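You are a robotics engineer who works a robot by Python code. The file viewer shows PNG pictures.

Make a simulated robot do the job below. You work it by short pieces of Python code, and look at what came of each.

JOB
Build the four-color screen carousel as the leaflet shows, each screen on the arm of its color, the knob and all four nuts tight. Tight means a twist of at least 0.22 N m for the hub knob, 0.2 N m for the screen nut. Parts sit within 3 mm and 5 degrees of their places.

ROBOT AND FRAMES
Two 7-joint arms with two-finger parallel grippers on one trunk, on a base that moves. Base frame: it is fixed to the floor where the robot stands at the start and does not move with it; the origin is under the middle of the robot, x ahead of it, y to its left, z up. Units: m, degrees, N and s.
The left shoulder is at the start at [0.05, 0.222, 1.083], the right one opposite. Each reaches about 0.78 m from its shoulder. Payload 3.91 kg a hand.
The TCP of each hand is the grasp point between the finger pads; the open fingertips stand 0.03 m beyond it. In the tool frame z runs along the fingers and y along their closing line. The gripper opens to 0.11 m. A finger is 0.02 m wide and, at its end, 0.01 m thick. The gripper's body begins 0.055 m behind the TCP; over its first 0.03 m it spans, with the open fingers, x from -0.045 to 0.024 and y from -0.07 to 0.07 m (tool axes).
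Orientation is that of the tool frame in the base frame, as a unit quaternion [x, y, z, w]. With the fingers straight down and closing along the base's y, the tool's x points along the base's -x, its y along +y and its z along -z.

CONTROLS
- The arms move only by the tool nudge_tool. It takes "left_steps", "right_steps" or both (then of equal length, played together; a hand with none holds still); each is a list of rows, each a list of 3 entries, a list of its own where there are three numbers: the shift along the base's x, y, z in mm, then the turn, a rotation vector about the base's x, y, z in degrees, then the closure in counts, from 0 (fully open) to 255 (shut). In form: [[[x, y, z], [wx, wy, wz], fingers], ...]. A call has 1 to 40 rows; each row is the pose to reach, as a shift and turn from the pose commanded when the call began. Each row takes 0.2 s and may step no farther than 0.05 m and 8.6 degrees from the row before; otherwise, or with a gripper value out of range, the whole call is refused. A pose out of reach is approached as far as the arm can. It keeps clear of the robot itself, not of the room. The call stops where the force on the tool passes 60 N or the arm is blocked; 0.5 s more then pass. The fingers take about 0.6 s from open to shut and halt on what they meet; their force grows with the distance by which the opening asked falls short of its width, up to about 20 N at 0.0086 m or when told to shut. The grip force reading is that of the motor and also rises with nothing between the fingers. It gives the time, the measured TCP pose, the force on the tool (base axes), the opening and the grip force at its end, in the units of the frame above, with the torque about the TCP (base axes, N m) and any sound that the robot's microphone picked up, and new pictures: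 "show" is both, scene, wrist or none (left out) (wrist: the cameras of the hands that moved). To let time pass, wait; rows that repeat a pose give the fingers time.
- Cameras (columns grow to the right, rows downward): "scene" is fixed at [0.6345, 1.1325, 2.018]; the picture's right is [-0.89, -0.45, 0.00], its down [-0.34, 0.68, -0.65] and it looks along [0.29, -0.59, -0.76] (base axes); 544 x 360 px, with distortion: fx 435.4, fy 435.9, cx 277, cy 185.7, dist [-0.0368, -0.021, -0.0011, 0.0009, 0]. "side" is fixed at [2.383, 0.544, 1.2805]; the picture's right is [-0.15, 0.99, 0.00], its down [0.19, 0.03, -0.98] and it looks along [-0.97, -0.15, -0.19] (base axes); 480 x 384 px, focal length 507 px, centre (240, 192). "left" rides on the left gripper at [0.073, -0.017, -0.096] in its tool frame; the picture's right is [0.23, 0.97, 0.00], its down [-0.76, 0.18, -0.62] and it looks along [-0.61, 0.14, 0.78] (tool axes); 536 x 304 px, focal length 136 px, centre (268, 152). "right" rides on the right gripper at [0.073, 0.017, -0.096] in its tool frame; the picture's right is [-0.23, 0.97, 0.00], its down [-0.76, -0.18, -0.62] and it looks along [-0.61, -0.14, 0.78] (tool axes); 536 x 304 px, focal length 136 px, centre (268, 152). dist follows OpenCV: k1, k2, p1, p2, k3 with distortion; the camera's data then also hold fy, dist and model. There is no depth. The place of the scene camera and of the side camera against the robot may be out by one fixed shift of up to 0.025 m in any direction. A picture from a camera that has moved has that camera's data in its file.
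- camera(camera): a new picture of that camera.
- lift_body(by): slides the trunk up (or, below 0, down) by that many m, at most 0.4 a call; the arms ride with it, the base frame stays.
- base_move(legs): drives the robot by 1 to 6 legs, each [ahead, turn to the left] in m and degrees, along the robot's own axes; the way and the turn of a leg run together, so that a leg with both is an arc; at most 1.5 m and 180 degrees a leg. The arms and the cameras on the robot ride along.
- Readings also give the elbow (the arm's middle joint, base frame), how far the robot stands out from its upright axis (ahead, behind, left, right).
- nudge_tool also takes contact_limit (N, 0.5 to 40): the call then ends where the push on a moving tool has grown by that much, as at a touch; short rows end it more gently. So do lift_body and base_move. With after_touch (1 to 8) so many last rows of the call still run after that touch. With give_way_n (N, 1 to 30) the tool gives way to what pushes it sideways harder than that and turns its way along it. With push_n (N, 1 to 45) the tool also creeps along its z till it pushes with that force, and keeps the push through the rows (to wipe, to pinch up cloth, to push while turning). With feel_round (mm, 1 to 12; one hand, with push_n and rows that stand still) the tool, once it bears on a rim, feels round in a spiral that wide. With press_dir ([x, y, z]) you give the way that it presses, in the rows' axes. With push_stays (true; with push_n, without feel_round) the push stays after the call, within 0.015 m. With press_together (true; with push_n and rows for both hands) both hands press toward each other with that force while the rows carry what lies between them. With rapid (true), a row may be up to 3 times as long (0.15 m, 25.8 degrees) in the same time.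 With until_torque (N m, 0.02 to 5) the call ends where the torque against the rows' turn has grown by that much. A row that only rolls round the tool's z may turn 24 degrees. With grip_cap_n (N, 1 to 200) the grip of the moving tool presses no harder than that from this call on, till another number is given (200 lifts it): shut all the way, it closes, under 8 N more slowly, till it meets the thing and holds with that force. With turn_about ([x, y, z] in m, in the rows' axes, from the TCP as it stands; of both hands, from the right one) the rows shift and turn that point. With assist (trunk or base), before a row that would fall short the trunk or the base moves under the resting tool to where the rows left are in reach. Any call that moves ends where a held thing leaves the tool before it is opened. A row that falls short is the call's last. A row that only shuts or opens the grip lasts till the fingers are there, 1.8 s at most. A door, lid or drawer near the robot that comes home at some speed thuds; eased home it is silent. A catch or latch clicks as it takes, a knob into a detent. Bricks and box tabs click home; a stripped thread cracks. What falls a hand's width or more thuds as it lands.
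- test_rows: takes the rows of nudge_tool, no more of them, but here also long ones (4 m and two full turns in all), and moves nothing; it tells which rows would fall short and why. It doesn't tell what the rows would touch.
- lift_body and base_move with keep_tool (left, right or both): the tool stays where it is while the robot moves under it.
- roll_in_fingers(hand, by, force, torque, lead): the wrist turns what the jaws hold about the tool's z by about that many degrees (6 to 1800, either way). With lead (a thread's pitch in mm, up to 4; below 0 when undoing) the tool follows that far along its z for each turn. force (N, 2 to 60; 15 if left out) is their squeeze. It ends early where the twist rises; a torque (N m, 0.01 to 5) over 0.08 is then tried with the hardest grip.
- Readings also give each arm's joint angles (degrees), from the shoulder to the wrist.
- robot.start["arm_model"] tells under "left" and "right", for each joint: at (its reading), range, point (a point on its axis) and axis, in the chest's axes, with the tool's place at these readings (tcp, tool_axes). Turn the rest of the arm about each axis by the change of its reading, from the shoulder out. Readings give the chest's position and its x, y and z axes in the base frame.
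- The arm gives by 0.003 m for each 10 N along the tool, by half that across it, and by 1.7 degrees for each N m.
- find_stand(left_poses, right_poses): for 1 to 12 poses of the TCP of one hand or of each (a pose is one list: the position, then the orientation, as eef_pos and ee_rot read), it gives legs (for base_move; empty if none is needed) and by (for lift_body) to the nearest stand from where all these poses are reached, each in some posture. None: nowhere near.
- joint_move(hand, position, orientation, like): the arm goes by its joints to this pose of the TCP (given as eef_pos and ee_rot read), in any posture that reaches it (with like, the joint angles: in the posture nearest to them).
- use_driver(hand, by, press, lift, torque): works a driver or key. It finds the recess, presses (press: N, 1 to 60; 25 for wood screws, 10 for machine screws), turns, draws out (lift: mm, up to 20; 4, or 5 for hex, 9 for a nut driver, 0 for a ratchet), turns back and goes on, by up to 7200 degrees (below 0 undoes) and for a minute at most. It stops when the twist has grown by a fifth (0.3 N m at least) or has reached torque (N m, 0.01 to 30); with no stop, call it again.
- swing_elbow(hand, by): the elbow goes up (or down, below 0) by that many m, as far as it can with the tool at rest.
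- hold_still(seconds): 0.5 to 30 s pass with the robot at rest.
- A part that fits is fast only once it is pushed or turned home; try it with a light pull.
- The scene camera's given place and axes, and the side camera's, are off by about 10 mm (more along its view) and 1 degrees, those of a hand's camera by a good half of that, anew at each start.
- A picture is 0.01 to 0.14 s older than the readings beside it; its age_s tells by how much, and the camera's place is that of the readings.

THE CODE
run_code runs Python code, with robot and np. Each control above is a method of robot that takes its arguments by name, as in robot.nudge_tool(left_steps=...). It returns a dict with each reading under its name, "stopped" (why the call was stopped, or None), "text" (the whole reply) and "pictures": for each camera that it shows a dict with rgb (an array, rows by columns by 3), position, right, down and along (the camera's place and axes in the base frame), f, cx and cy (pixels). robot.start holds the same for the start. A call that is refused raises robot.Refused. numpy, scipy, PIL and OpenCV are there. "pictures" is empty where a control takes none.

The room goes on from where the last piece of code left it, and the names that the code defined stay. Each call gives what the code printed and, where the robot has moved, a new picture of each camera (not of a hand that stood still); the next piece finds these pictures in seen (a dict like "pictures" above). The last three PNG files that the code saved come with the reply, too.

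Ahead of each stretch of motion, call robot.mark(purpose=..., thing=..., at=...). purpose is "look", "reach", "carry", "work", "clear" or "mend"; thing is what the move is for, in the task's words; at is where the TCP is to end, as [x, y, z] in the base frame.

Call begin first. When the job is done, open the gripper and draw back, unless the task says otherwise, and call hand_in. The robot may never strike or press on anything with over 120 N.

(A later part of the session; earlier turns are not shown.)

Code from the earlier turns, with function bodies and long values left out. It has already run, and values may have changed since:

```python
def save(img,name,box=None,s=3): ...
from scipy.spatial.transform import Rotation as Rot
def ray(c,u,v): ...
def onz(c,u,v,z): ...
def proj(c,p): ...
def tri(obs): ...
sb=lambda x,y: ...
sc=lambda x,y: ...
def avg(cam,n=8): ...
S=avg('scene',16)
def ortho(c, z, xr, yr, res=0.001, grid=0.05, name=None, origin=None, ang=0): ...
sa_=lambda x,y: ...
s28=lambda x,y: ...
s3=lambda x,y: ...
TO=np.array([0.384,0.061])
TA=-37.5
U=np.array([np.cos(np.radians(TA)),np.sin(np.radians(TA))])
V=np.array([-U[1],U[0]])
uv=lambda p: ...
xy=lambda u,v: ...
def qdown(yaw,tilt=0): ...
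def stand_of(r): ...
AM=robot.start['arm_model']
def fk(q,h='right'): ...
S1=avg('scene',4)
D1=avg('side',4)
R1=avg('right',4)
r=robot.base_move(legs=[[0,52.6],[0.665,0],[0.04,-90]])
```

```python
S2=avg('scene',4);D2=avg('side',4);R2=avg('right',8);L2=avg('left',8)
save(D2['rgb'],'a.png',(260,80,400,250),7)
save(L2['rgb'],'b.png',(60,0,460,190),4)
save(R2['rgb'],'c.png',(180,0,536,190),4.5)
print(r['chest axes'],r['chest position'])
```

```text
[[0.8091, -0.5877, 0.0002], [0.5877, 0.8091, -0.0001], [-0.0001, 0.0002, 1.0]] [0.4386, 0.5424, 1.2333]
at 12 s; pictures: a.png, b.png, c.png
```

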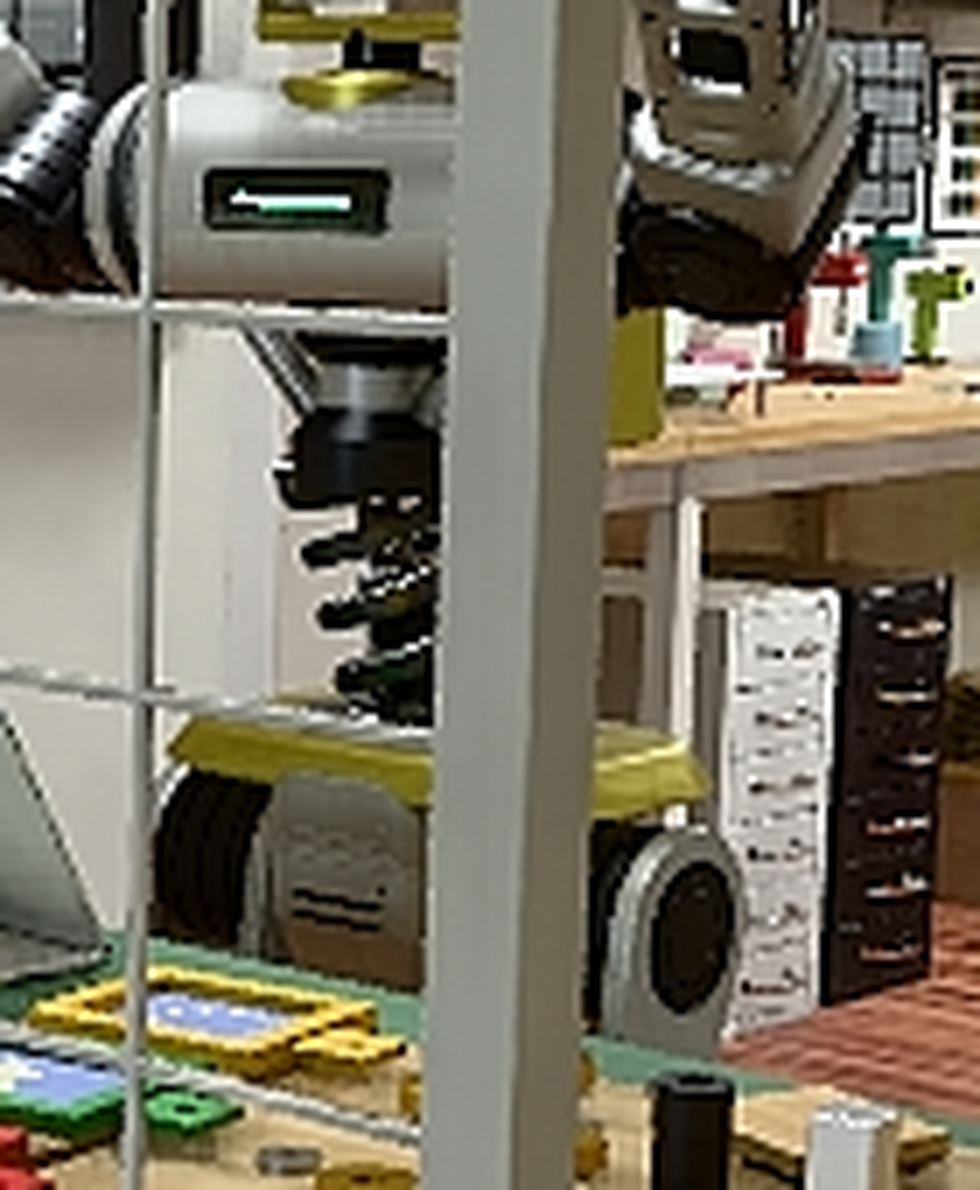

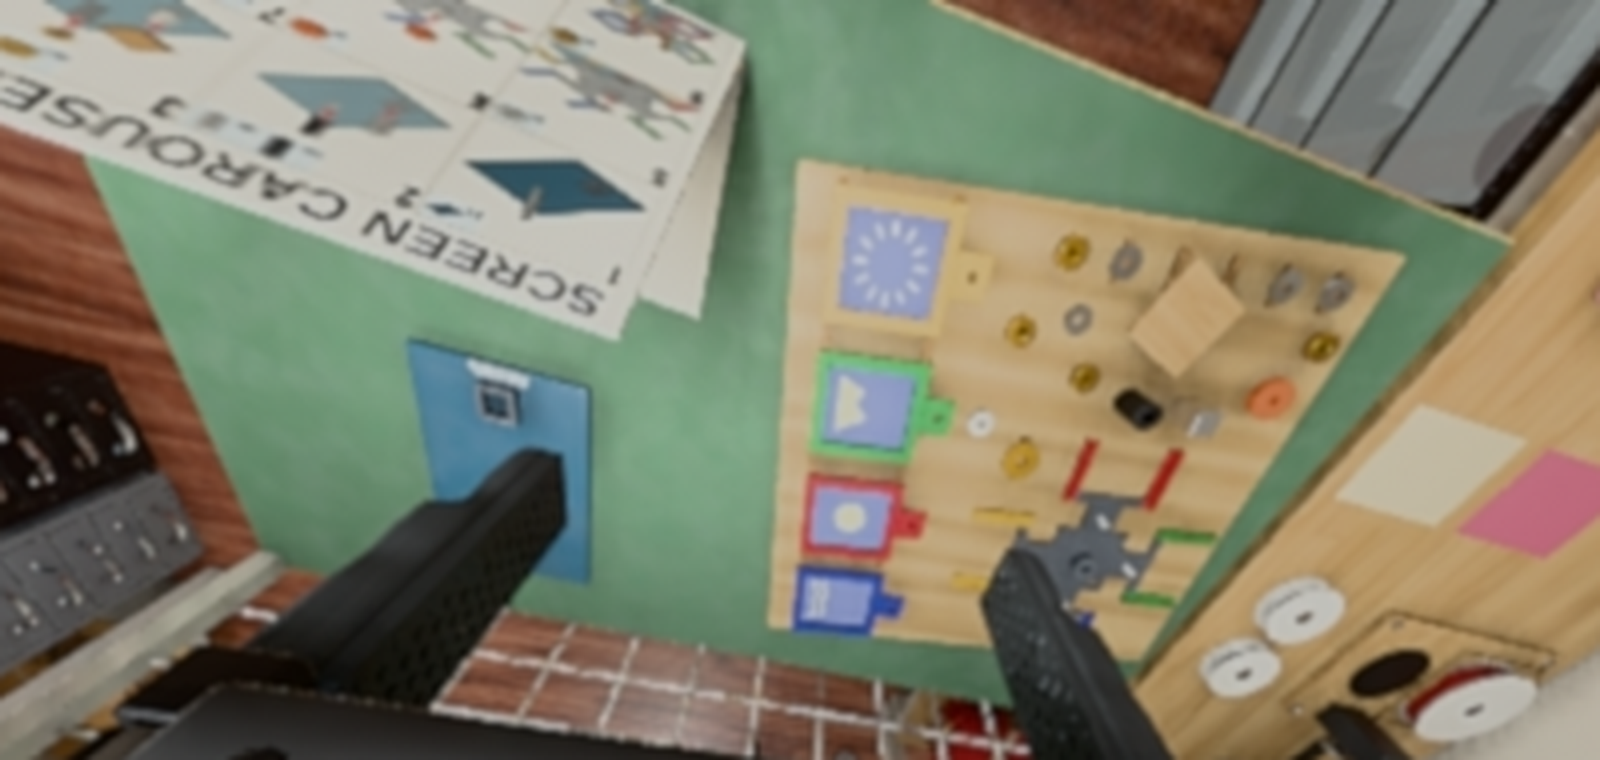

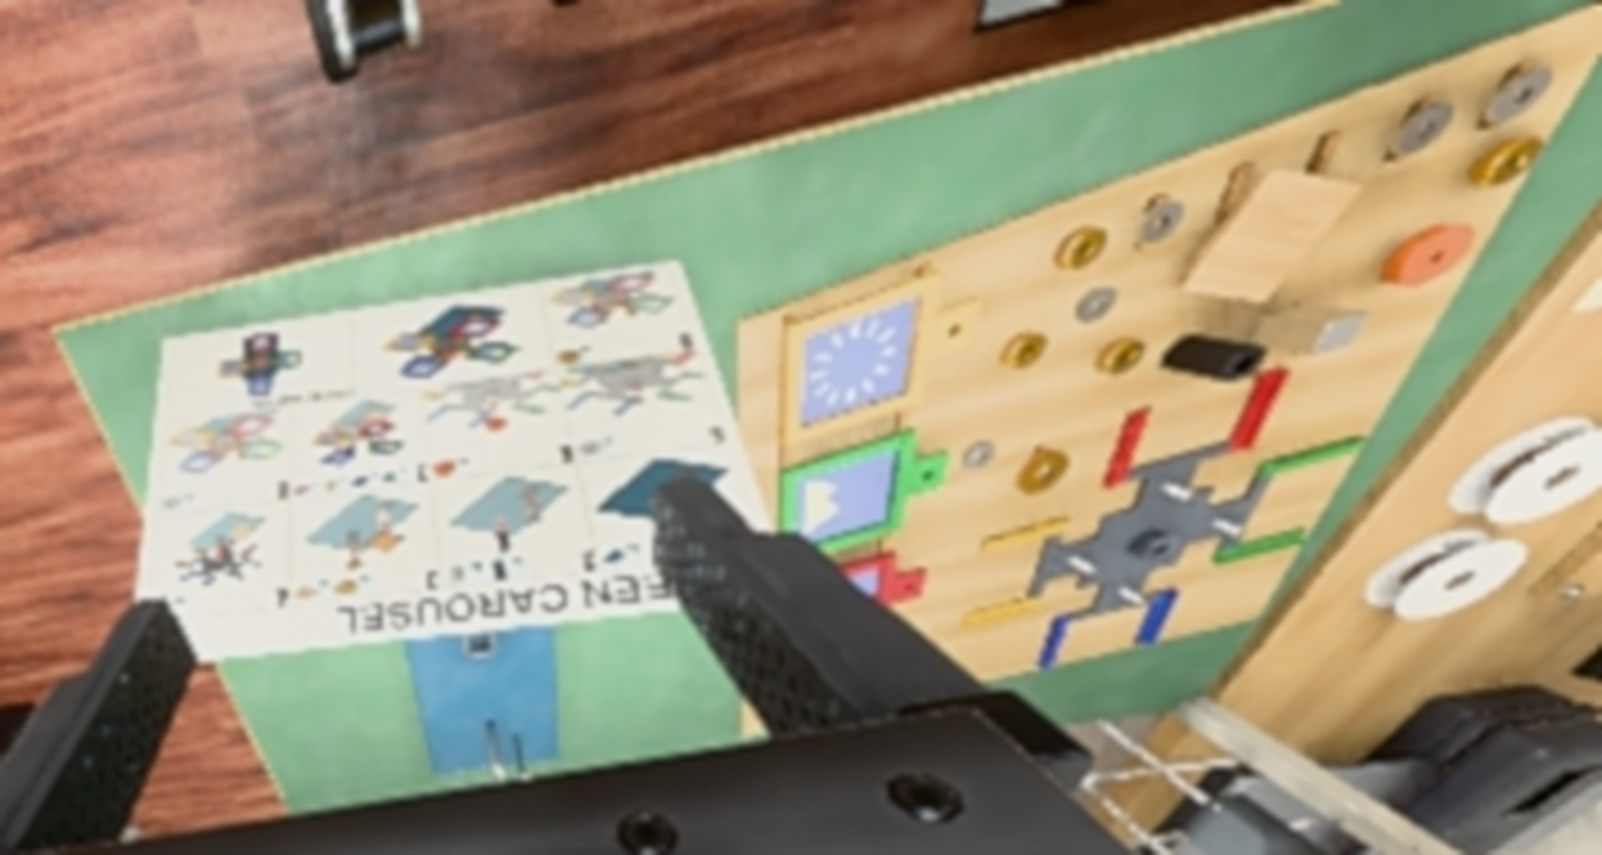

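```python
l2=lambda x,y:(60+x/4-.5,y/4-.5); r2=lambda x,y:(180+x/4.5-.5,y/4.5-.5)
for n,a,b,c in [('yhole',(971,276),(953,329),(908,612)),('ghole',(937,417),(927,474),(798,467)),('knob',(1274,400),(1436,258),(346,802)),('sleeve',(1146,413),(1246,361),(541,627)),('boardNR',(799,158),(738,321),(1183,571)),('wash',(1337,291),(1525,91),(412,948))]:
    p,e=tri([(L2,*l2(*a)),(R2,*r2(*b))]);q=onz(S,*sb(*c),p[2]);p2,e2=tri([(L2,*l2(*a)),(R2,*r2(*b)),(S,*sb(*c))])
    print(n,uv(p),round(p[2],4),round(e[0],4),'scene',uv(q),'all',uv(p2),p2[2])
ortho(L2,0.89,(0.0,0.75),(0.1,1.2),0.0008,0.05,'a.png',TO,TA)
ortho(R2,0.89,(0.0,0.75),(0.1,1.2),0.0008,0.05,'b.png',TO,TA)
hd=np.radians(-36.0);c0=np.array([0.4398,0.5375]);ex=np.array([np.cos(hd),np.sin(hd)]);ey=np.array([-ex[1],ex[0]])
o,d=ray(D2,359.3,213.6)
for yy in (0.15,0.17,0.19):
    t=(yy-(o[:2]-c0)@ey)/(d[:2]@ey);p=o+t*d;print(yy,(p[:2]-c0)@ex,p[2])
```

```text
yhole [0.164  0.7007] 0.9128 0.01 scene [0.1504 0.7281] all [0.1683 0.7162] 0.8835512872399325
ghole [0.2825 0.715 ] 0.9188 0.0104 scene [0.2685 0.7463] all [0.2944 0.7335] 0.8846222555655365
knob [0.1857 1.0368] 0.9094 0.0103 scene [0.178  1.0587] all [0.1896 1.0585] 0.8896886777463561
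sleeve [0.2199 0.8927] 0.953 0.0114 scene [0.2093 0.9275] all [0.2291 0.9221] 0.9211554199937949
boardNR [0.1262 0.5394] 0.9015 0.0091 scene [0.11   0.5652] all [0.1281 0.5472] 0.8726322879886
wash [0.0919 1.0282] 0.9011 0.0106 scene [0.0855 1.0511] all [0.0933 1.0498] 0.8818088712197409
0.15 -0.08968127483811268 0.8367428698618744
0.17 -0.056437417509987715 0.8456407651595377
0.19 -0.023193560181863103 0.8545386604572008
at 12 s; pictures: a.png, b.png
```

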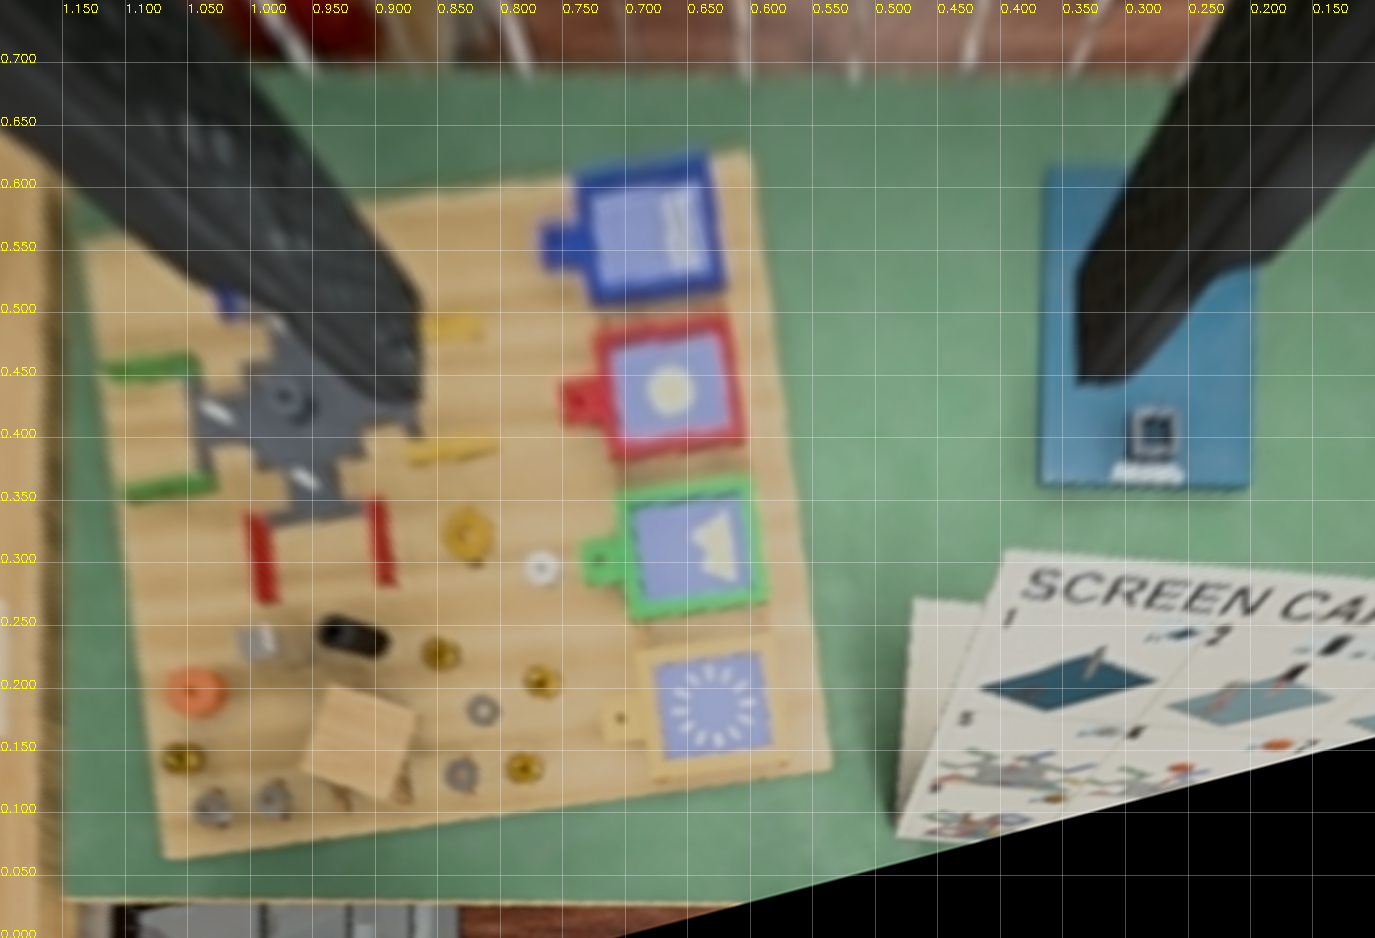

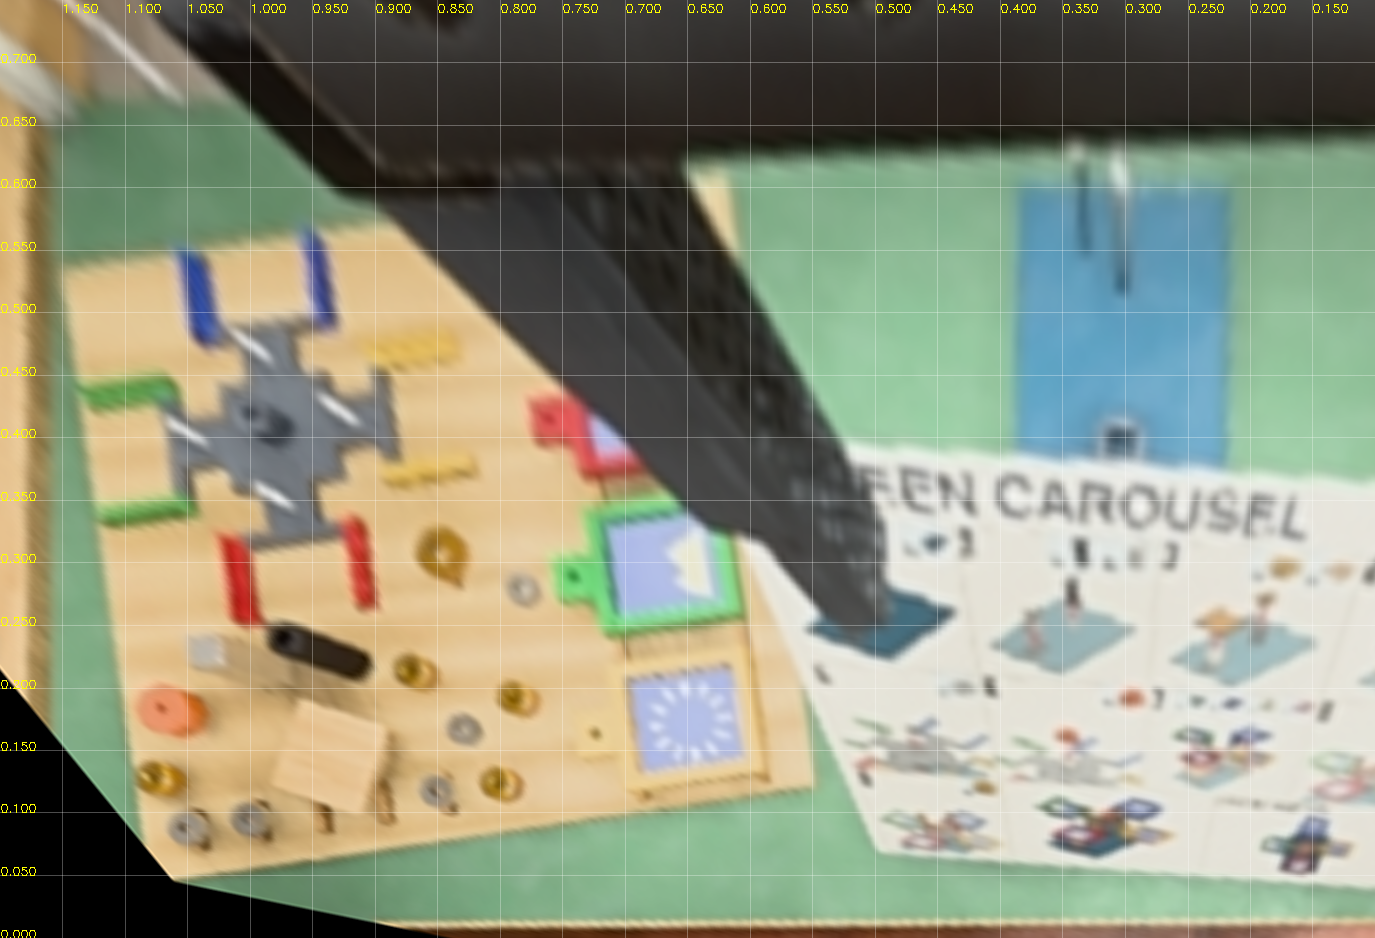

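```python
robot.mark(purpose="reach",thing="base of the carousel",at=[*xy(0.24,0.16),1.36])
r=robot.base_move(legs=[[0.068,0],[0,-51.5]]);print(r['text'])
ST=r
def shoulder(r):
    return np.array(r['chest position'])+np.array(r['chest axes']).T@np.array([0.05,0.2222,0])
print(uv(r['robot x, y, heading']),r['robot x, y, heading'][2]-TA,uv(shoulder(r)),uv(r['left_eef_pos']))
```

```text
clock: 14.8
left_eef_pos: [0.9126, 0.3911, 1.3619]
left_ee_rot: [0.31, 0.951, 0.0, 0.001]
left_force: [-0.2, -0.5, -0.6]
left_ft_torque: [0.04, -0.04, 0.02]
left_opening: 0.1103
left_grip_force: 0.1
left_joint angles: [132.0, 22.4, -98.6, 60.5, -58.9, 115.2, -137.8]
left_elbow: [0.8421, 0.6386, 1.4213]
right_eef_pos: [0.6095, 0.237, 1.3716]
right_ee_rot: [0.309, 0.951, 0.001, -0.001]
right_force: [-0.7, -1.1, 0.1]
right_ft_torque: [0.04, 0.01, 0.0]
right_opening: 0.1102
right_grip_force: 0.1
right_joint angles: [139.3, 36.1, -86.8, 95.0, -43.8, 115.2, -108.9]
right_elbow: [0.3922, 0.1054, 1.4226]
trunk travel left (down, up): [-0.475, 0.008]
robot x, y, heading: [0.4444, 0.5372, -36.1]
stands out: [0.511, 0.293, 0.384, 0.444]
chest position: [0.4434, 0.5363, 1.2333]
chest axes: [[0.8091, -0.5877, 0.0], [0.5877, 0.8091, 0.0], [0.0, 0.0, 1.0]]
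stops so far: 1
stopped in leg 1: the robot was blocked (the scanner: something stands in the base's way); the commanded pose is now the measured one
[-0.242   0.4146] 1.3999999999999986 [-0.1981  0.6367] [0.2184 0.5837]
at 15 s; pictures: scene, right, left, side
```

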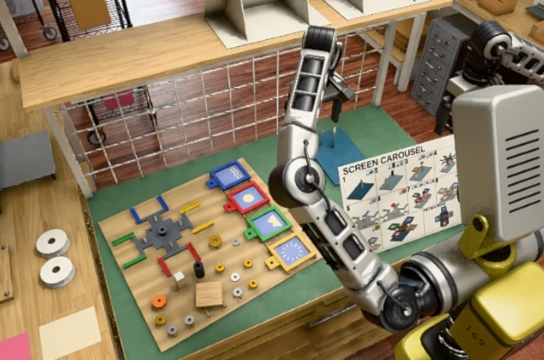

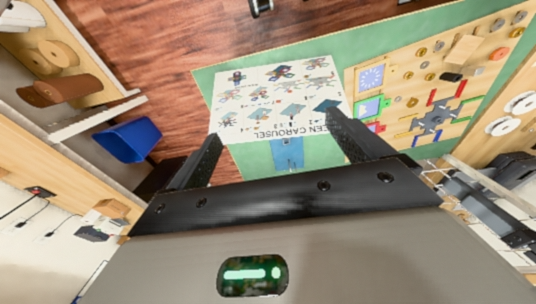

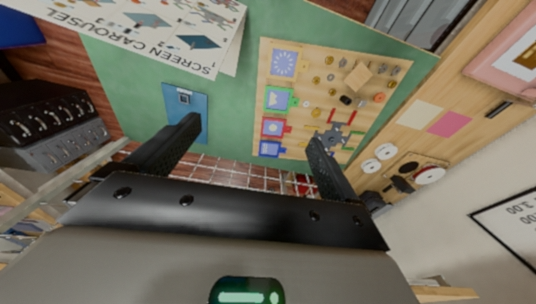

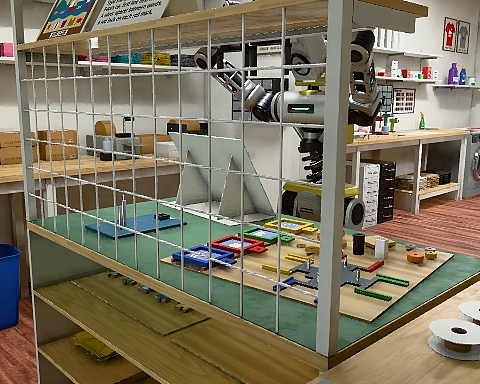

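```python
from scipy.interpolate import PchipInterpolator
def W(u,v,z): return np.array([*xy(u,v),z])
def T(p): return np.array([*uv(p),p[2]])
def Rt(psi,tilt=0):
    # psi: direction the camera looks to (table frame); tilt>0 leans the fingers toward psi
    return Rot.from_quat(qdown(psi+TA,tilt))
def psi_of(q):
    x=Rot.from_quat(q).as_matrix()[:,1]
    return (np.degrees(np.arctan2(x[1],x[0]))-90-TA)
def cnt(w): return int(np.clip(round(255*(1-w/0.1103)),0,255))
def unwrap_rv(rv,prev):
    n=np.linalg.norm(rv)
    if n<1e-9: return rv
    c=[rv,rv/n*(n-360)]
    return min(c,key=lambda a:np.linalg.norm(a-prev))
def vtest(wps,centre,theta,st=None):
    # wps: (u,v,z,psi,tilt); tested as if the robot stood at centre/theta
    st=st or ST
    x,y,h=st['robot x, y, heading'];dR=Rot.from_euler('z',h-(theta+TA),degrees=True);c=W(*centre,0)
    p0=np.array(st['left_eef_pos']);R0_=Rot.from_quat(st['left_ee_rot']);rows=[];prev=np.zeros(3)
    for u,v,z,ps,tl in wps:
        p=dR.apply(W(u,v,z)-c)+[x,y,0];R=dR*Rt(ps,tl)
        rv=unwrap_rv((R*R0_.inv()).as_rotvec(degrees=True),prev);prev=rv
        rows.append([list((p-p0)*1000),list(rv),0])
    return robot.test_rows(left_steps=rows)['text']
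C0=(-0.243,0.414)
for th in (-60,-70,-77):
    wps=[(0.33,0.25,1.24,-20,0),(0.38,0.3,1.09,0,0),(0.527,0.295,1.04,0,0),(0.527,0.295,0.975,0,0),(0.48,0.295,0.975,0,0),(0.48,0.295,1.06,0,0),(0.42,0.55,1.06,90,0),(0.22,0.915,1.03,180,0),(0.22,0.915,0.95,180,0),(0.22,0.915,1.05,180,0),(0.42,0.6,1.06,180,0),(0.48,0.295,1.06,180,0),(0.48,0.295,0.96,180,0),(0.48,0.295,1.04,180,0),(0.54,0.295,1.0,180,0)]
    print(th,vtest(wps,C0,th))
```

```text
-60 left hand would fall short: row 8, 9, 10, 11, 15 (row 8: joint 2, 6 at its end (1 is at the shoulder); short by 0.131 m and 29.0 degrees; no clear posture reaches the last pose from here; it does with the base 0.1 m ahead and 0.0 to the left; it does with the tool turned by [12.0, -27.0, 0.0] degrees about the base axes; with assist the robot looks for a place from which the rows are in reach)
-70 left hand would fall short: row 8, 9, 10, 11 (row 8: joint 2, 6 at its end (1 is at the shoulder); short by 0.25 m and 54.0 degrees; another posture of the arm reaches the last pose; with assist the robot looks for a place from which the rows are in reach)
-77 left hand would fall short: row 1, 2, 3, 4, 5, 6, 7, 8, 9, 10, 11, 12, 13, 14, 15 (row 1: joint 1, 6 at its end (1 is at the shoulder); short by 0.103 m and 14.0 degrees; another posture of the arm reaches the last pose; with assist the robot looks for a place from which the rows are in reach)
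at 15 s; pictures: scene, side
```

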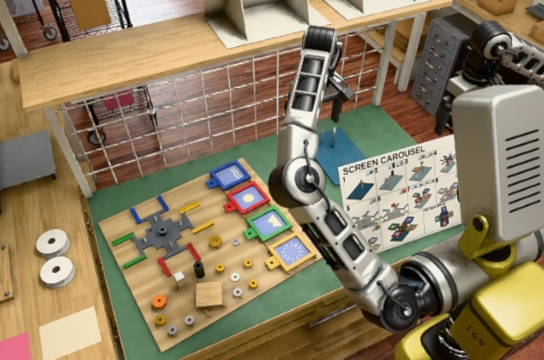

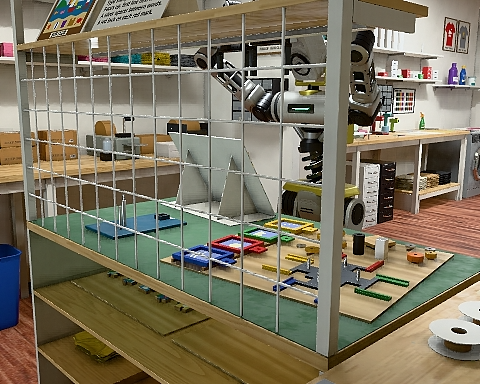

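```python
def jac(q,h):
    p,R,pts,ax=fk(q,h)
    return p,R,pts,np.vstack([np.cross(ax,p-pts).T,ax.T])
LIM=np.array(AM['right']['range'])
def ik_step(q,pt,Rt_,h,wrot=0.3,qref=None,k=0.0,n=12,lam=0.01):
    q=np.array(q,float)
    for it in range(n):
        p,R,pts,J=jac(q,h)
        e=np.r_[pt-p,wrot*Rot.from_matrix(Rt_@R.T).as_rotvec()];J=J.copy();J[3:]*=wrot
        act=np.ones(7,bool)
        for _ in range(4):
            Ja=J*act;Jp=Ja.T@np.linalg.inv(Ja@Ja.T+lam**2*np.eye(6));dq=Jp@e
            if qref is not None and it==0: dq+=(np.diag(act*1.)-Jp@Ja)@np.radians(qref-q)*k
            bad=((q>=LIM[:,1]-1e-6)&(dq>0))|((q<=LIM[:,0]+1e-6)&(dq<0))
            if not (bad&act).any(): break
            act&=~bad
        dq=np.degrees(dq);m=np.abs(dq).max()
        if m>6: dq*=6/m
        q=np.clip(q+dq,LIM[:,0],LIM[:,1])
        if m<0.01 and it>0: break
    p,R,pts,_=fk(q,h)
    return q,np.linalg.norm(pt-p),np.degrees(np.linalg.norm(Rot.from_matrix(Rt_@R.T).as_rotvec()))
LA=np.array([0.235,0.472,1.145]);LB=np.array([0.19,0.06,1.145]);LD=np.array([0.08,0.488,0.882])-LA
LP=np.array([LA+(LB-LA)*a+LD*b for a in np.linspace(0,1,42) for b in np.linspace(0,1,16)])
def segd(Pn,a,b):
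    t=np.clip((Pn-a)@(b-a)/((b-a)@(b-a)),0,1);return np.linalg.norm(Pn-(a+t[:,None]*(b-a)),axis=1).min()
def sim(q,wps,centre,theta,h='right',zc=1.233,verbose=True,**kw):
    Rc=Rot.from_euler('z',theta+TA,degrees=True);c=W(*centre,zc);out=[]
    p,R,_,_=fk(q,h);R=Rot.from_matrix(R)
    for w in wps:
        pt=Rc.inv().apply(W(*w[:3])-c);Rn=Rc.inv()*Rt(w[3],w[4]);rv=(Rn*R.inv()).as_rotvec()
        n=int(max(1,np.linalg.norm(pt-p)/0.02,np.degrees(np.linalg.norm(rv))/5));cl=9
        for i in range(1,n+1):
            q,ep,er=ik_step(q,p+(pt-p)*i/n,(Rot.from_rotvec(rv*i/n)*R).as_matrix(),h,**kw)
            _,_,pts,_=fk(q,h);tp=[T(Rc.apply(x)+c) for x in pts[[1,3,5]]]
            cl=min(cl,segd(LP,tp[0],tp[1]),segd(LP,tp[1],tp[2]))
        p,R=pt,Rn;out.append(q)
        if verbose: print(w,q.round(0),'err %.3f %.1f'%(ep,er),'elbow',tp[1].round(3),'clear %.3f'%cl)
    return q
ql=np.array(ST['left_joint angles'])
for th in (-60,-70):
    print(th);sim(ql,wps[:9],C0,th,'left')
```

```text
-60
(0.33, 0.25, 1.24, -20, 0) [ 132.   63. -111.   82.  -74.  109. -122.] err 0.000 0.0 elbow [0.256 0.51  1.329] clear 0.170
(0.38, 0.3, 1.09, 0, 0) [ 122.   78. -119.   89.  -84.   92. -111.] err 0.000 0.0 elbow [0.26  0.562 1.267] clear 0.139
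(0.527, 0.295, 1.04, 0, 0) [  96.   51. -118.   21.  -67.   86. -152.] err 0.000 0.0 elbow [0.265 0.416 1.245] clear 0.098
(0.527, 0.295, 0.975, 0, 0) [  83.   45. -114.    9.  -62.   81. -157.] err 0.000 0.0 elbow [0.256 0.389 1.199] clear 0.058
(0.48, 0.295, 0.975, 0, 0) [  97.   63. -120.   52.  -72.   73. -134.] err 0.000 0.0 elbow [0.273 0.481 1.242] clear 0.087
(0.48, 0.295, 1.06, 0, 0) [ 109.   65. -120.   54.  -76.   85. -133.] err 0.000 0.0 elbow [0.27  0.492 1.271] clear 0.103
(0.42, 0.55, 1.06, 90, 0) [ 126.  113. -106.   87. -105.  107.  -56.] err 0.000 0.0 elbow [0.18  0.689 1.17 ] clear 0.124
(0.22, 0.915, 1.03, 180, 0) [ 122.  147.  -63.   67. -136.  115.  -37.] err 0.011 0.4 elbow [0.024 0.75  1.112] clear 0.180
(0.22, 0.915, 0.95, 180, 0) [ 144.  147.  -58.   68. -163.  113.  -51.] err 0.000 0.0 elbow [0.052 0.7   1.045] clear 0.218
-70
(0.33, 0.25, 1.24, -20, 0) [ 159.   77. -133.   90.  -77.  115. -120.] err 0.000 0.0 elbow [0.267 0.502 1.304] clear 0.147
(0.38, 0.3, 1.09, 0, 0) [ 156.  100. -138.   95.  -98.  109. -112.] err 0.000 0.0 elbow [0.259 0.546 1.19 ] clear 0.080
(0.527, 0.295, 1.04, 0, 0) [ 118.   70. -145.   40.  -62.   80. -147.] err 0.000 0.0 elbow [0.279 0.436 1.272] clear 0.083
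(0.527, 0.295, 0.975, 0, 0) [ 103.   68. -142.   37.  -54.   71. -150.] err 0.000 0.0 elbow [0.28  0.421 1.246] clear 0.098
(0.48, 0.295, 0.975, 0, 0) [ 122.   79. -147.   62.  -72.   71. -133.] err 0.000 0.0 elbow [0.278 0.481 1.254] clear 0.106
(0.48, 0.295, 1.06, 0, 0) [ 138.   82. -144.   64.  -82.   87. -131.] err 0.000 0.0 elbow [0.275 0.498 1.262] clear 0.107
(0.42, 0.55, 1.06, 90, 0) [ 127.  127.  -93.   88. -114.  115.  -64.] err 0.000 0.0 elbow [0.174 0.65  1.136] clear 0.084
(0.22, 0.915, 1.03, 180, 0) [ 123.  147.  -40.   55. -161.  115.  -54.] err 0.009 0.0 elbow [0.073 0.701 1.112] clear 0.157
(0.22, 0.915, 0.95, 180, 0) [ 129.  147.  -42.   48. -164.  105.  -56.] err 0.012 1.4 elbow [0.078 0.687 1.091] clear 0.203
at 15 s; pictures: none, as the robot has not moved
```

```python
qr=np.array(ST['right_joint angles'])
C1=(-0.243,0.49)
wr=[(0.25,0.72,1.2,20,0),(0.3,0.68,1.08,0,0),(0.44,0.55,1.06,-45,0),(0.527,0.295,1.04,-90,0),(0.527,0.295,0.975,-90,0),(0.48,0.295,0.975,-90,0),(0.48,0.295,1.06,-90,0),(0.42,0.55,1.06,-135,0),(0.22,0.915,1.03,-180,0),(0.22,0.915,0.95,-180,0),(0.22,0.915,1.05,-180,0),(0.42,0.6,1.06,-180,0),(0.48,0.295,1.06,-180,0),(0.48,0.295,0.96,-180,0),(0.48,0.295,1.06,-180,0),(0.355,0.295,1.06,-180,0),(0.355,0.295,0.945,-180,0)]
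for th in (62,):
    print(th);q=sim(qr,wr,C1,th,'right')
def vtestR(wps,centre,theta,st=None):
    st=st or ST
    x,y,h=st['robot x, y, heading'];dR=Rot.from_euler('z',h-(theta+TA),degrees=True);c=W(*centre,0)
    p0=np.array(st['right_eef_pos']);R0_=Rot.from_quat(st['right_ee_rot']);rows=[];prev=np.zeros(3)
    for u,v,z,ps,tl in wps:
        p=dR.apply(W(u,v,z)-c)+[x,y,0];R=dR*Rt(ps,tl)
        rv=unwrap_rv((R*R0_.inv()).as_rotvec(degrees=True),prev);prev=rv
        rows.append([list((p-p0)*1000),list(rv),0])
    return robot.test_rows(right_steps=rows)['text']
for th in (62,75):print(th,vtestR(wr,C1,th))
```

```text
62
(0.25, 0.72, 1.2, 20, 0) [ 123.   60. -105.   94.  -72.  103. -104.] err 0.000 0.0 elbow [0.262 0.44  1.321] clear 0.159
(0.3, 0.68, 1.08, 0, 0) [ 114.   72. -113.   99.  -83.   89.  -92.] err 0.000 0.0 elbow [0.27  0.393 1.272] clear 0.120
(0.44, 0.55, 1.06, -45, 0) [ 115.   86. -114.   78.  -88.   91.  -81.] err 0.000 0.0 elbow [0.257 0.327 1.243] clear 0.097
(0.527, 0.295, 1.04, -90, 0) [ 118.   95. -112.   38.  -96.   92.  -85.] err 0.000 0.0 elbow [0.238 0.287 1.223] clear 0.071
(0.527, 0.295, 0.975, -90, 0) [ 111.   92. -132.   35.  -73.   77.  -87.] err 0.000 0.0 elbow [0.244 0.298 1.222] clear 0.077
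(0.48, 0.295, 0.975, -90, 0) [ 112.  108. -114.   61.  -94.   84.  -74.] err 0.000 0.0 elbow [0.199 0.235 1.197] clear 0.050
(0.48, 0.295, 1.06, -90, 0) [ 110.  108.  -95.   63. -102.   99.  -74.] err 0.000 0.0 elbow [0.201 0.235 1.207] clear 0.054
(0.42, 0.55, 1.06, -135, 0) [ 110.   88. -107.   85.  -90.   93.   13.] err 0.000 0.0 elbow [0.252 0.315 1.237] clear 0.062
(0.22, 0.915, 1.03, -180, 0) [  96.   24. -106.   53.  -77.   82.   89.] err 0.000 0.0 elbow [0.197 0.629 1.255] clear 0.094
(0.22, 0.915, 0.95, -180, 0) [  87.   21. -108.   48.  -79.   74.   88.] err 0.000 0.0 elbow [0.19  0.637 1.213] clear 0.167
(0.22, 0.915, 1.05, -180, 0) [  97.   24. -106.   53.  -77.   84.   89.] err 0.000 0.0 elbow [0.197 0.628 1.264] clear 0.168
(0.42, 0.6, 1.06, -180, 0) [ 109.   80. -110.   80.  -87.   90.   62.] err 0.000 0.0 elbow [0.265 0.356 1.25 ] clear 0.103
(0.48, 0.295, 1.06, -180, 0) [ 114.  108.  -97.   63. -104.  101.   16.] err 0.000 0.0 elbow [0.201 0.236 1.202] clear 0.057
(0.48, 0.295, 0.96, -180, 0) [ 116.  109. -119.   60.  -95.   82.   16.] err 0.000 0.0 elbow [0.2   0.237 1.19 ] clear 0.043
(0.48, 0.295, 1.06, -180, 0) [ 113.  108.  -97.   63. -103.  100.   16.] err 0.000 0.0 elbow [0.201 0.236 1.203] clear 0.046
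(0.355, 0.295, 1.06, -180, 0) [ 113.  131.  -91.  101. -102.  108.   31.] err 0.000 0.0 elbow [0.109 0.172 1.163] clear 0.047
(0.355, 0.295, 0.945, -180, 0) [ 117.  135. -112.   98. -109.   91.   29.] err 0.000 0.0 elbow [0.093 0.173 1.136] clear 0.005
62 every row is in reach
75 right hand would fall short: row 16, 17 (row 16: joint 2, 6 at its end (1 is at the shoulder); short by 0.005 m and 0.0 degrees; another posture of the arm reaches the last pose; with assist the robot looks for a place from which the rows are in reach)
at 15 s; pictures: scene, side
```

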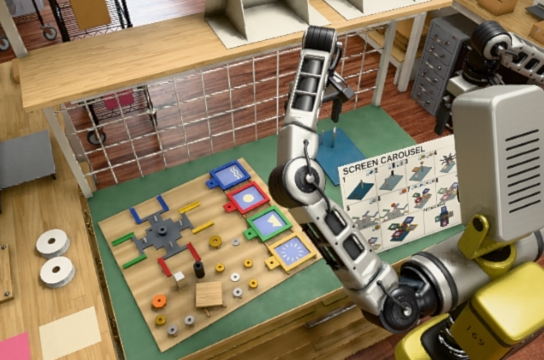

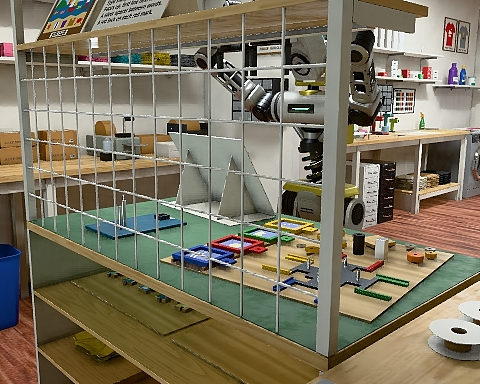

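```python
parts=dict(sleeve=(0.222,0.915,0.95),wpost=(0.215,0.965,0.95),brass=(0.31,0.837,0.922),platen=(0.15,0.912,0.925),hubw=(0.285,0.78,0.922),knob=(0.19,1.045,0.925),
 sY=(0.18,0.635,0.925),sG=(0.305,0.65,0.925),sR=(0.43,0.67,0.925),w1=(0.172,0.823,0.922),w2=(0.123,0.837,0.922),w3=(0.104,0.987,0.922),w4=(0.097,1.037,0.922),
 n1=(0.135,1.057,0.922),n2=(0.218,0.853,0.922),n3=(0.197,0.772,0.922),n4=(0.13,0.785,0.922))
pre=[(0.33,0.25,1.24,-20,0),(0.38,0.3,1.09,0,0),(0.487,0.32,1.05,0,0),(0.44,0.45,1.05,90,0),(0.487,0.32,1.05,180,0)]
for th in (-40,-45,-50):
    print('theta',th)
    for n,(u,v,z) in parts.items():
        w=pre+[(0.40,0.62,1.04,180,0),(u,v,z+0.07,180,0),(u,v,z,180,0),(u,v,z+0.05,180,0),(0.40,0.62,1.04,180,0)]
        t=vtest(w,C0,th);print(' ',n,t[:140].replace('left hand would fall short: ','').replace('(1 is at the shoulder)',''))
```

```text
theta -40
  sleeve row 3, 5 (row 3: the arm is stretched; short by 0.01 m and 0.0 degrees; another posture of the arm reaches the l
  wpost row 3, 5 (row 3: the arm is stretched; short by 0.01 m and 0.0 degrees; another posture of the arm reaches the l
  brass row 3, 5 (row 3: the arm is stretched; short by 0.01 m and 0.0 degrees; another posture of the arm reaches the l
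  platen row 3, 5 (row 3: the arm is stretched; short by 0.01 m and 0.0 degrees; another posture of the arm reaches the l
  hubw row 3, 5 (row 3: the arm is stretched; short by 0.01 m and 0.0 degrees; another posture of the arm reaches the l
  knob row 3, 5 (row 3: the arm is stretched; short by 0.01 m and 0.0 degrees; another posture of the arm reaches the l
  sY row 3, 5 (row 3: the arm is stretched; short by 0.01 m and 0.0 degrees; another posture of the arm reaches the l
  sG row 3, 5 (row 3: the arm is stretched; short by 0.01 m and 0.0 degrees; another posture of the arm reaches the l
  sR row 3, 5 (row 3: the arm is stretched; short by 0.01 m and 0.0 degrees; another posture of the arm reaches the l
  w1 row 3, 5 (row 3: the arm is stretched; short by 0.01 m and 0.0 degrees; another posture of the arm reaches the l
  w2 row 3, 5 (row 3: the arm is stretched; short by 0.01 m and 0.0 degrees; another posture of the arm reaches the l
  w3 row 3, 5 (row 3: the arm is stretched; short by 0.01 m and 0.0 degrees; another posture of the arm reaches the l
  w4 row 3, 5 (row 3: the arm is stretched; short by 0.01 m and 0.0 degrees; another posture of the arm reaches the l
  n1 row 3, 5 (row 3: the arm is stretched; short by 0.01 m and 0.0 degrees; another posture of the arm reaches the l
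  n2 row 3, 5 (row 3: the arm is stretched; short by 0.01 m and 0.0 degrees; another posture of the arm reaches the l
  n3 row 3, 5 (row 3: the arm is stretched; short by 0.01 m and 0.0 degrees; another posture of the arm reaches the l
  n4 row 3, 5 (row 3: the arm is stretched; short by 0.01 m and 0.0 degrees; another posture of the arm reaches the l
theta -45
  sleeve every row is in reach
  wpost every row is in reach
  brass every row is in reach
  platen every row is in reach
  hubw every row is in reach
  knob every row is in reach
  sY every row is in reach
  sG every row is in reach
  sR every row is in reach
  w1 every row is in reach
  w2 every row is in reach
  w3 every row is in reach
  w4 every row is in reach
  n1 every row is in reach
  n2 every row is in reach
  n3 every row is in reach
  n4 every row is in reach
theta -50
  sleeve every row is in reach
  wpost every row is in reach
  brass every row is in reach
  platen every row is in reach
  hubw every row is in reach
  knob every row is in reach
  sY every row is in reach
  sG every row is in reach
  sR every row is in reach
  w1 every row is in reach
  w2 every row is in reach
  w3 every row is in reach
  w4 every row is in reach
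  n1 every row is in reach
  n2 every row is in reach
  n3 every row is in reach
  n4 every row is in reach
at 15 s; pictures: scene, side
```

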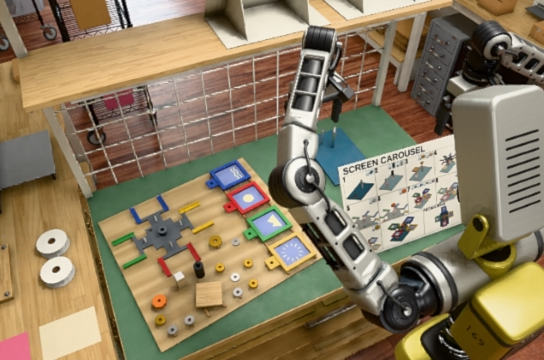

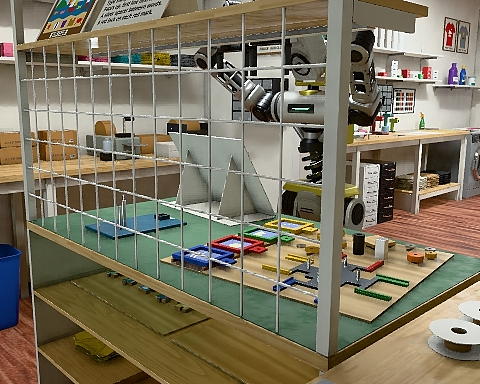

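```python
w=[(0.33,0.25,1.25,-20,0),(0.39,0.3,1.09,30,0),(0.40,0.295,1.0,90,0),(0.40,0.295,0.921,90,0),(0.36,0.315,0.921,90,0),(0.37,0.33,1.02,90,0),(0.37,0.62,1.04,135,0),(0.222,0.915,1.02,180,0),(0.222,0.915,0.95,180,0),(0.222,0.915,1.01,180,0),(0.4,0.62,1.05,180,0),(0.486,0.314,1.06,180,0),(0.486,0.314,0.95,180,0),(0.486,0.314,1.04,180,0),(0.4,0.62,1.04,180,0),(0.13,0.785,0.99,180,0),(0.13,0.785,0.922,180,0),(0.13,0.785,0.97,180,0),(0.4,0.62,1.04,180,0),(0.486,0.374,1.04,180,0)]
sim(ql,w,C0,-50,'left');print(vtest(w,C0,-50))
robot.mark(purpose="reach",thing="base of the carousel",at=[*xy(0.18,0.16),1.36])
r=robot.base_move(legs=[[0,-51.4]]);print(r['text'])
ST=r
print(uv(r['robot x, y, heading']),r['robot x, y, heading'][2]-TA,uv(shoulder(r)),uv(r['left_eef_pos']))
```

```text
(0.33, 0.25, 1.25, -20, 0) [ 126.   46. -109.   70.  -69.  105. -127.] err 0.000 0.0 elbow [0.23  0.508 1.357] clear 0.198
(0.39, 0.3, 1.09, 30, 0) [ 114.   58. -119.   76.  -76.   86.  -85.] err 0.000 0.0 elbow [0.249 0.552 1.296] clear 0.156
(0.4, 0.295, 1.0, 90, 0) [ 105.   55. -124.   72.  -75.   73.  -28.] err 0.000 0.0 elbow [0.255 0.531 1.27 ] clear 0.119
(0.4, 0.295, 0.921, 90, 0) [  95.   52. -125.   68.  -74.   63.  -29.] err 0.000 0.0 elbow [0.258 0.512 1.237] clear 0.084
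(0.36, 0.315, 0.921, 90, 0) [  99.   59. -128.   83.  -81.   61.  -20.] err 0.000 0.0 elbow [0.256 0.547 1.247] clear 0.079
(0.37, 0.33, 1.02, 90, 0) [ 113.   65. -125.   87.  -79.   76.  -22.] err 0.000 0.0 elbow [0.247 0.583 1.277] clear 0.087
(0.37, 0.62, 1.04, 135, 0) [ 126.  113. -111.   96. -103.  103.  -12.] err 0.000 0.0 elbow [0.124 0.758 1.167] clear 0.120
(0.222, 0.915, 1.02, 180, 0) [ 115.  145.  -83.   79. -115.  107.  -21.] err 0.000 0.0 elbow [-0.032  0.801  1.136] clear 0.218
(0.222, 0.915, 0.95, 180, 0) [ 116.  147.  -95.   77. -113.   94.  -20.] err 0.000 0.0 elbow [-0.041  0.797  1.127] clear 0.285
(0.222, 0.915, 1.01, 180, 0) [ 111.  146.  -87.   79. -110.  101.  -19.] err 0.000 0.0 elbow [-0.041  0.806  1.152] clear 0.285
(0.4, 0.62, 1.05, 180, 0) [ 124.  107. -111.   87. -100.  101.   30.] err 0.000 0.0 elbow [0.146 0.747 1.187] clear 0.221
(0.486, 0.314, 1.06, 180, 0) [ 103.   46. -120.   39.  -68.   84.   40.] err 0.000 0.0 elbow [0.253 0.483 1.271] clear 0.124
(0.486, 0.314, 0.95, 180, 0) [  88.   43. -118.   33.  -65.   73.   37.] err 0.000 0.0 elbow [0.252 0.466 1.216] clear 0.072
(0.486, 0.314, 1.04, 180, 0) [ 100.   46. -120.   39.  -68.   82.   40.] err 0.000 0.0 elbow [0.254 0.483 1.263] clear 0.085
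(0.4, 0.62, 1.04, 180, 0) [ 126.  108. -113.   87. -101.  100.   30.] err 0.000 0.0 elbow [0.145 0.747 1.183] clear 0.127
(0.13, 0.785, 0.99, 180, 0) [  29.  147. -113.  122.  -41.   23.  -21.] err 0.000 0.0 elbow [0.016 0.727 1.439] clear 0.219
(0.13, 0.785, 0.922, 180, 0) [  32.  133. -120.  117.  -42.   12.  -19.] err 0.000 0.0 elbow [0.064 0.749 1.391] clear 0.285
(0.13, 0.785, 0.97, 180, 0) [  30.  143. -115.  121.  -42.   20.  -20.] err 0.000 0.0 elbow [0.031 0.734 1.426] clear 0.285
(0.4, 0.62, 1.04, 180, 0) [ -7. 128. -48.  87. -34.  51.  10.] err 0.000 0.0 elbow [0.169 0.65  1.4  ] clear 0.223
(0.486, 0.374, 1.04, 180, 0) [-60. 140.   2.  51. -23.  66.  25.] err 0.000 0.0 elbow [0.238 0.482 1.332] clear 0.175
every row is in reach
clock: 17.6
left_eef_pos: [0.6213, 0.0797, 1.3622]
left_ee_rot: [0.694, 0.72, 0.0, 0.001]
left_force: [0.1, -0.8, 0.0]
left_ft_torque: [0.01, -0.02, 0.02]
left_opening: 0.1103
left_grip_force: 0.0
left_joint angles: [131.9, 22.4, -98.6, 60.5, -59.0, 115.2, -137.8]
left_elbow: [0.7708, 0.2859, 1.4192]
right_eef_pos: [0.3117, 0.2206, 1.3704]
right_ee_rot: [0.693, 0.721, 0.0, 0.001]
right_force: [-0.5, -0.8, -0.1]
right_ft_torque: [0.0, 0.01, 0.01]
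right_opening: 0.1102
right_grip_force: 0.1
right_joint angles: [139.2, 36.1, -86.8, 95.0, -43.8, 115.2, -108.9]
right_elbow: [0.0736, 0.305, 1.4238]
trunk travel left (down, up): [-0.475, 0.008]
robot x, y, heading: [0.446, 0.5361, -88.0]
stands out: [0.512, 0.293, 0.385, 0.444]
chest position: [0.4437, 0.5363, 1.2333]
chest axes: [[0.0387, -0.9993, 0.0], [0.9993, 0.0387, -0.0003], [0.0003, 0.0, 1.0]]
stops so far: 1
[-0.24    0.4147] -50.5 [-0.0391  0.517 ] [0.1769 0.1593]
at 18 s; pictures: scene, right, left, side
```

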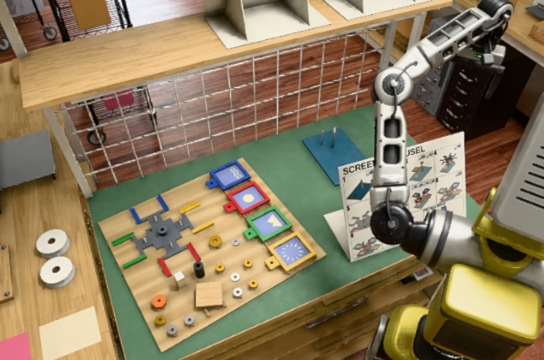

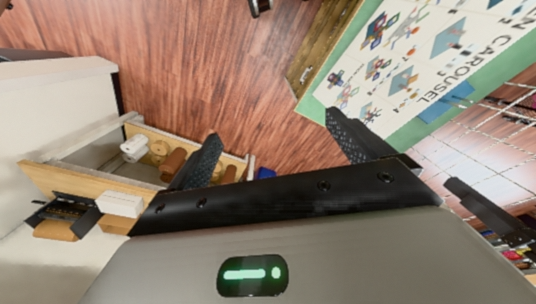

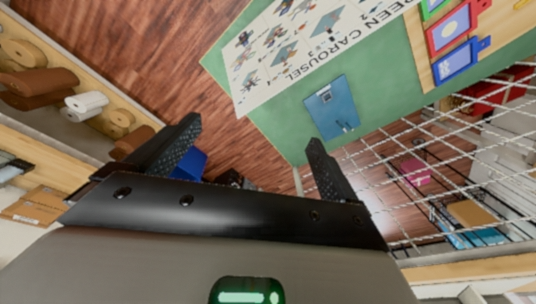

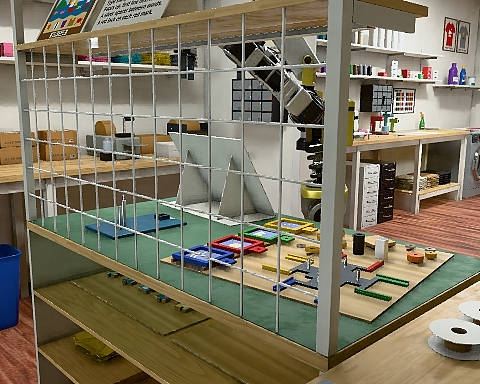

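```python
from scipy.interpolate import CubicSpline
DOWN=Rot.from_quat([0,1,0,0])
def Rt(psi,tilt=0,lean=0): return Rot.from_euler('ZYX',[psi+TA,-tilt,lean],degrees=True)*DOWN
def eul(q):
    a=(Rot.from_quat(q)*DOWN.inv()).as_euler('ZYX',degrees=True);return np.array([a[0]-TA,-a[1],a[2]])
G={'psi':-50.5,'w':0.1103}
def cur(st=None):
    st=st or ST;e=eul(st['left_ee_rot']);e[0]+=360*np.round((G['psi']-e[0])/360)
    return np.r_[T(st['left_eef_pos']),e]
def mkrows(wps,w=None,vmax=0.046,amax=8.2,wfrac=(0,0.6),hold=0):
    c=cur();K=[c]+[np.r_[p,np.zeros(6-len(p))] for p in wps];K=np.array(K,float)
    def cost(d): return np.maximum(np.linalg.norm(d[:,:3],axis=1)/vmax,np.linalg.norm(d[:,3:],axis=1)/amax)
    s=np.r_[0,np.cumsum(np.maximum(cost(np.diff(K,axis=0)),1e-3))]
    f=PchipInterpolator(s,K);ss=np.linspace(0,s[-1],600);X=f(ss);L=np.r_[0,np.cumsum(cost(np.diff(X,axis=0)))]
    n=1
    while True:
        sp=np.minimum(1,np.minimum(np.arange(1,n+1),np.arange(n,0,-1))/2.5)
        if sp.sum()>=L[-1]: break
        n+=1
    l=np.cumsum(sp)/sp.sum()*L[-1];Y=f(np.interp(l,L,ss));Y[-1]=K[-1]
    p0=np.array(ST['left_eef_pos']);R0_=Rot.from_quat(ST['left_ee_rot']);rows=[];prev=np.zeros(3)
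    w0=G['w'];w1=w0 if w is None else w
    for i,y in enumerate(Y):
        rv=unwrap_rv((Rt(*y[3:])*R0_.inv()).as_rotvec(degrees=True),prev);prev=rv
        a=float(np.clip(((i+1)/n-wfrac[0])/max(1e-6,wfrac[1]-wfrac[0]),0,1))
        rows.append([[float(x) for x in (W(*y[:3])-p0)*1000],[float(x) for x in rv],cnt(w0+(w1-w0)*a)])
    rows+= [rows[-1]]*hold
    return rows,Y
def report(r):
    c=cur(r);e=T(r['left_elbow']);f=np.array(r['left_force']);tq=np.array(r['left_ft_torque'])
    rot=lambda a:np.array([a[:2]@U,a[:2]@V,a[2]])
    print('t',r['clock'],'pose',c[:3].round(4),c[3:].round(2),'F',rot(f).round(1),'M',rot(tq).round(3),'open',r['left_opening'],'grip',r['left_grip_force'])
    print('   q',r['left_joint angles'],'elbow',e.round(3),'chest z',r['chest position'][2])
    known=('clock','left_','right_','trunk travel','robot x','stands out','chest ','stops so far')
    for ln in r['text'].split('\n'):
        if not ln.startswith(known) or 'mean' in ln and ln.startswith('left'): print('   >',ln)
def send(rows,**kw):
    global ST
    r=robot.nudge_tool(left_steps=rows,**kw);ST=r
    G['psi']=cur(r)[3] if abs(rows[-1][1][2])<90 else G['psi']
    return r
def go(wps,w=None,test=True,vmax=0.046,amax=8.2,wfrac=(0,0.6),hold=0,**kw):
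    global ST
    rows,Y=mkrows(wps,w,vmax,amax,wfrac,hold)
    if test:
        t=robot.test_rows(left_steps=rows)['text']
        if 'every row is in reach' not in t: print('NOT MOVED:',t);return None
    r=robot.nudge_tool(left_steps=rows,**kw);ST=r
    if w is not None: G['w']=w
    e=eul(r['left_ee_rot'])[0];k=np.argmin(np.linalg.norm(Y[:,:3]-T(r['left_eef_pos']),axis=1)+1e-3*np.abs((Y[:,3]-e+180)%360-180));G['psi']=Y[k,3]
    report(r);return r
PIC={}
def snap(name,n=6):
    c=avg('left',n);c['tcp']=np.array(ST['left_eef_pos']);c['q']=np.array(ST['left_ee_rot']);PIC[name]=c;return c
snap('p0')
robot.mark(purpose="reach",thing="base of the carousel",at=list(W(0.385,0.30,1.09)))
r=go([(0.30,0.24,1.28,-27),(0.37,0.29,1.17,0),(0.385,0.30,1.09,20)],w=0.07)
c=snap('p1');save(c['rgb'],'a.png',None,3)
print(Rot.from_quat(c['q']).inv().apply(c['position']-c['tcp']))
```

```text
t 20.3 pose [0.3868 0.2984 1.0893] [20.01 -0.05  0.34] F [-0.5 -0.3 -0.4] M [-0.023  0.046  0.01 ] open 0.0704 grip 0.0
   q [118.3, 57.7, -123.9, 78.1, -73.7, 84.3, -94.5] elbow [0.248 0.549 1.303] chest z 1.2324
   > left joints allow a turn about the tool's z of: [70.0, -270.0]
[ 0.0718 -0.0166 -0.096 ]
at 20 s; pictures: scene, left, side, a.png
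```

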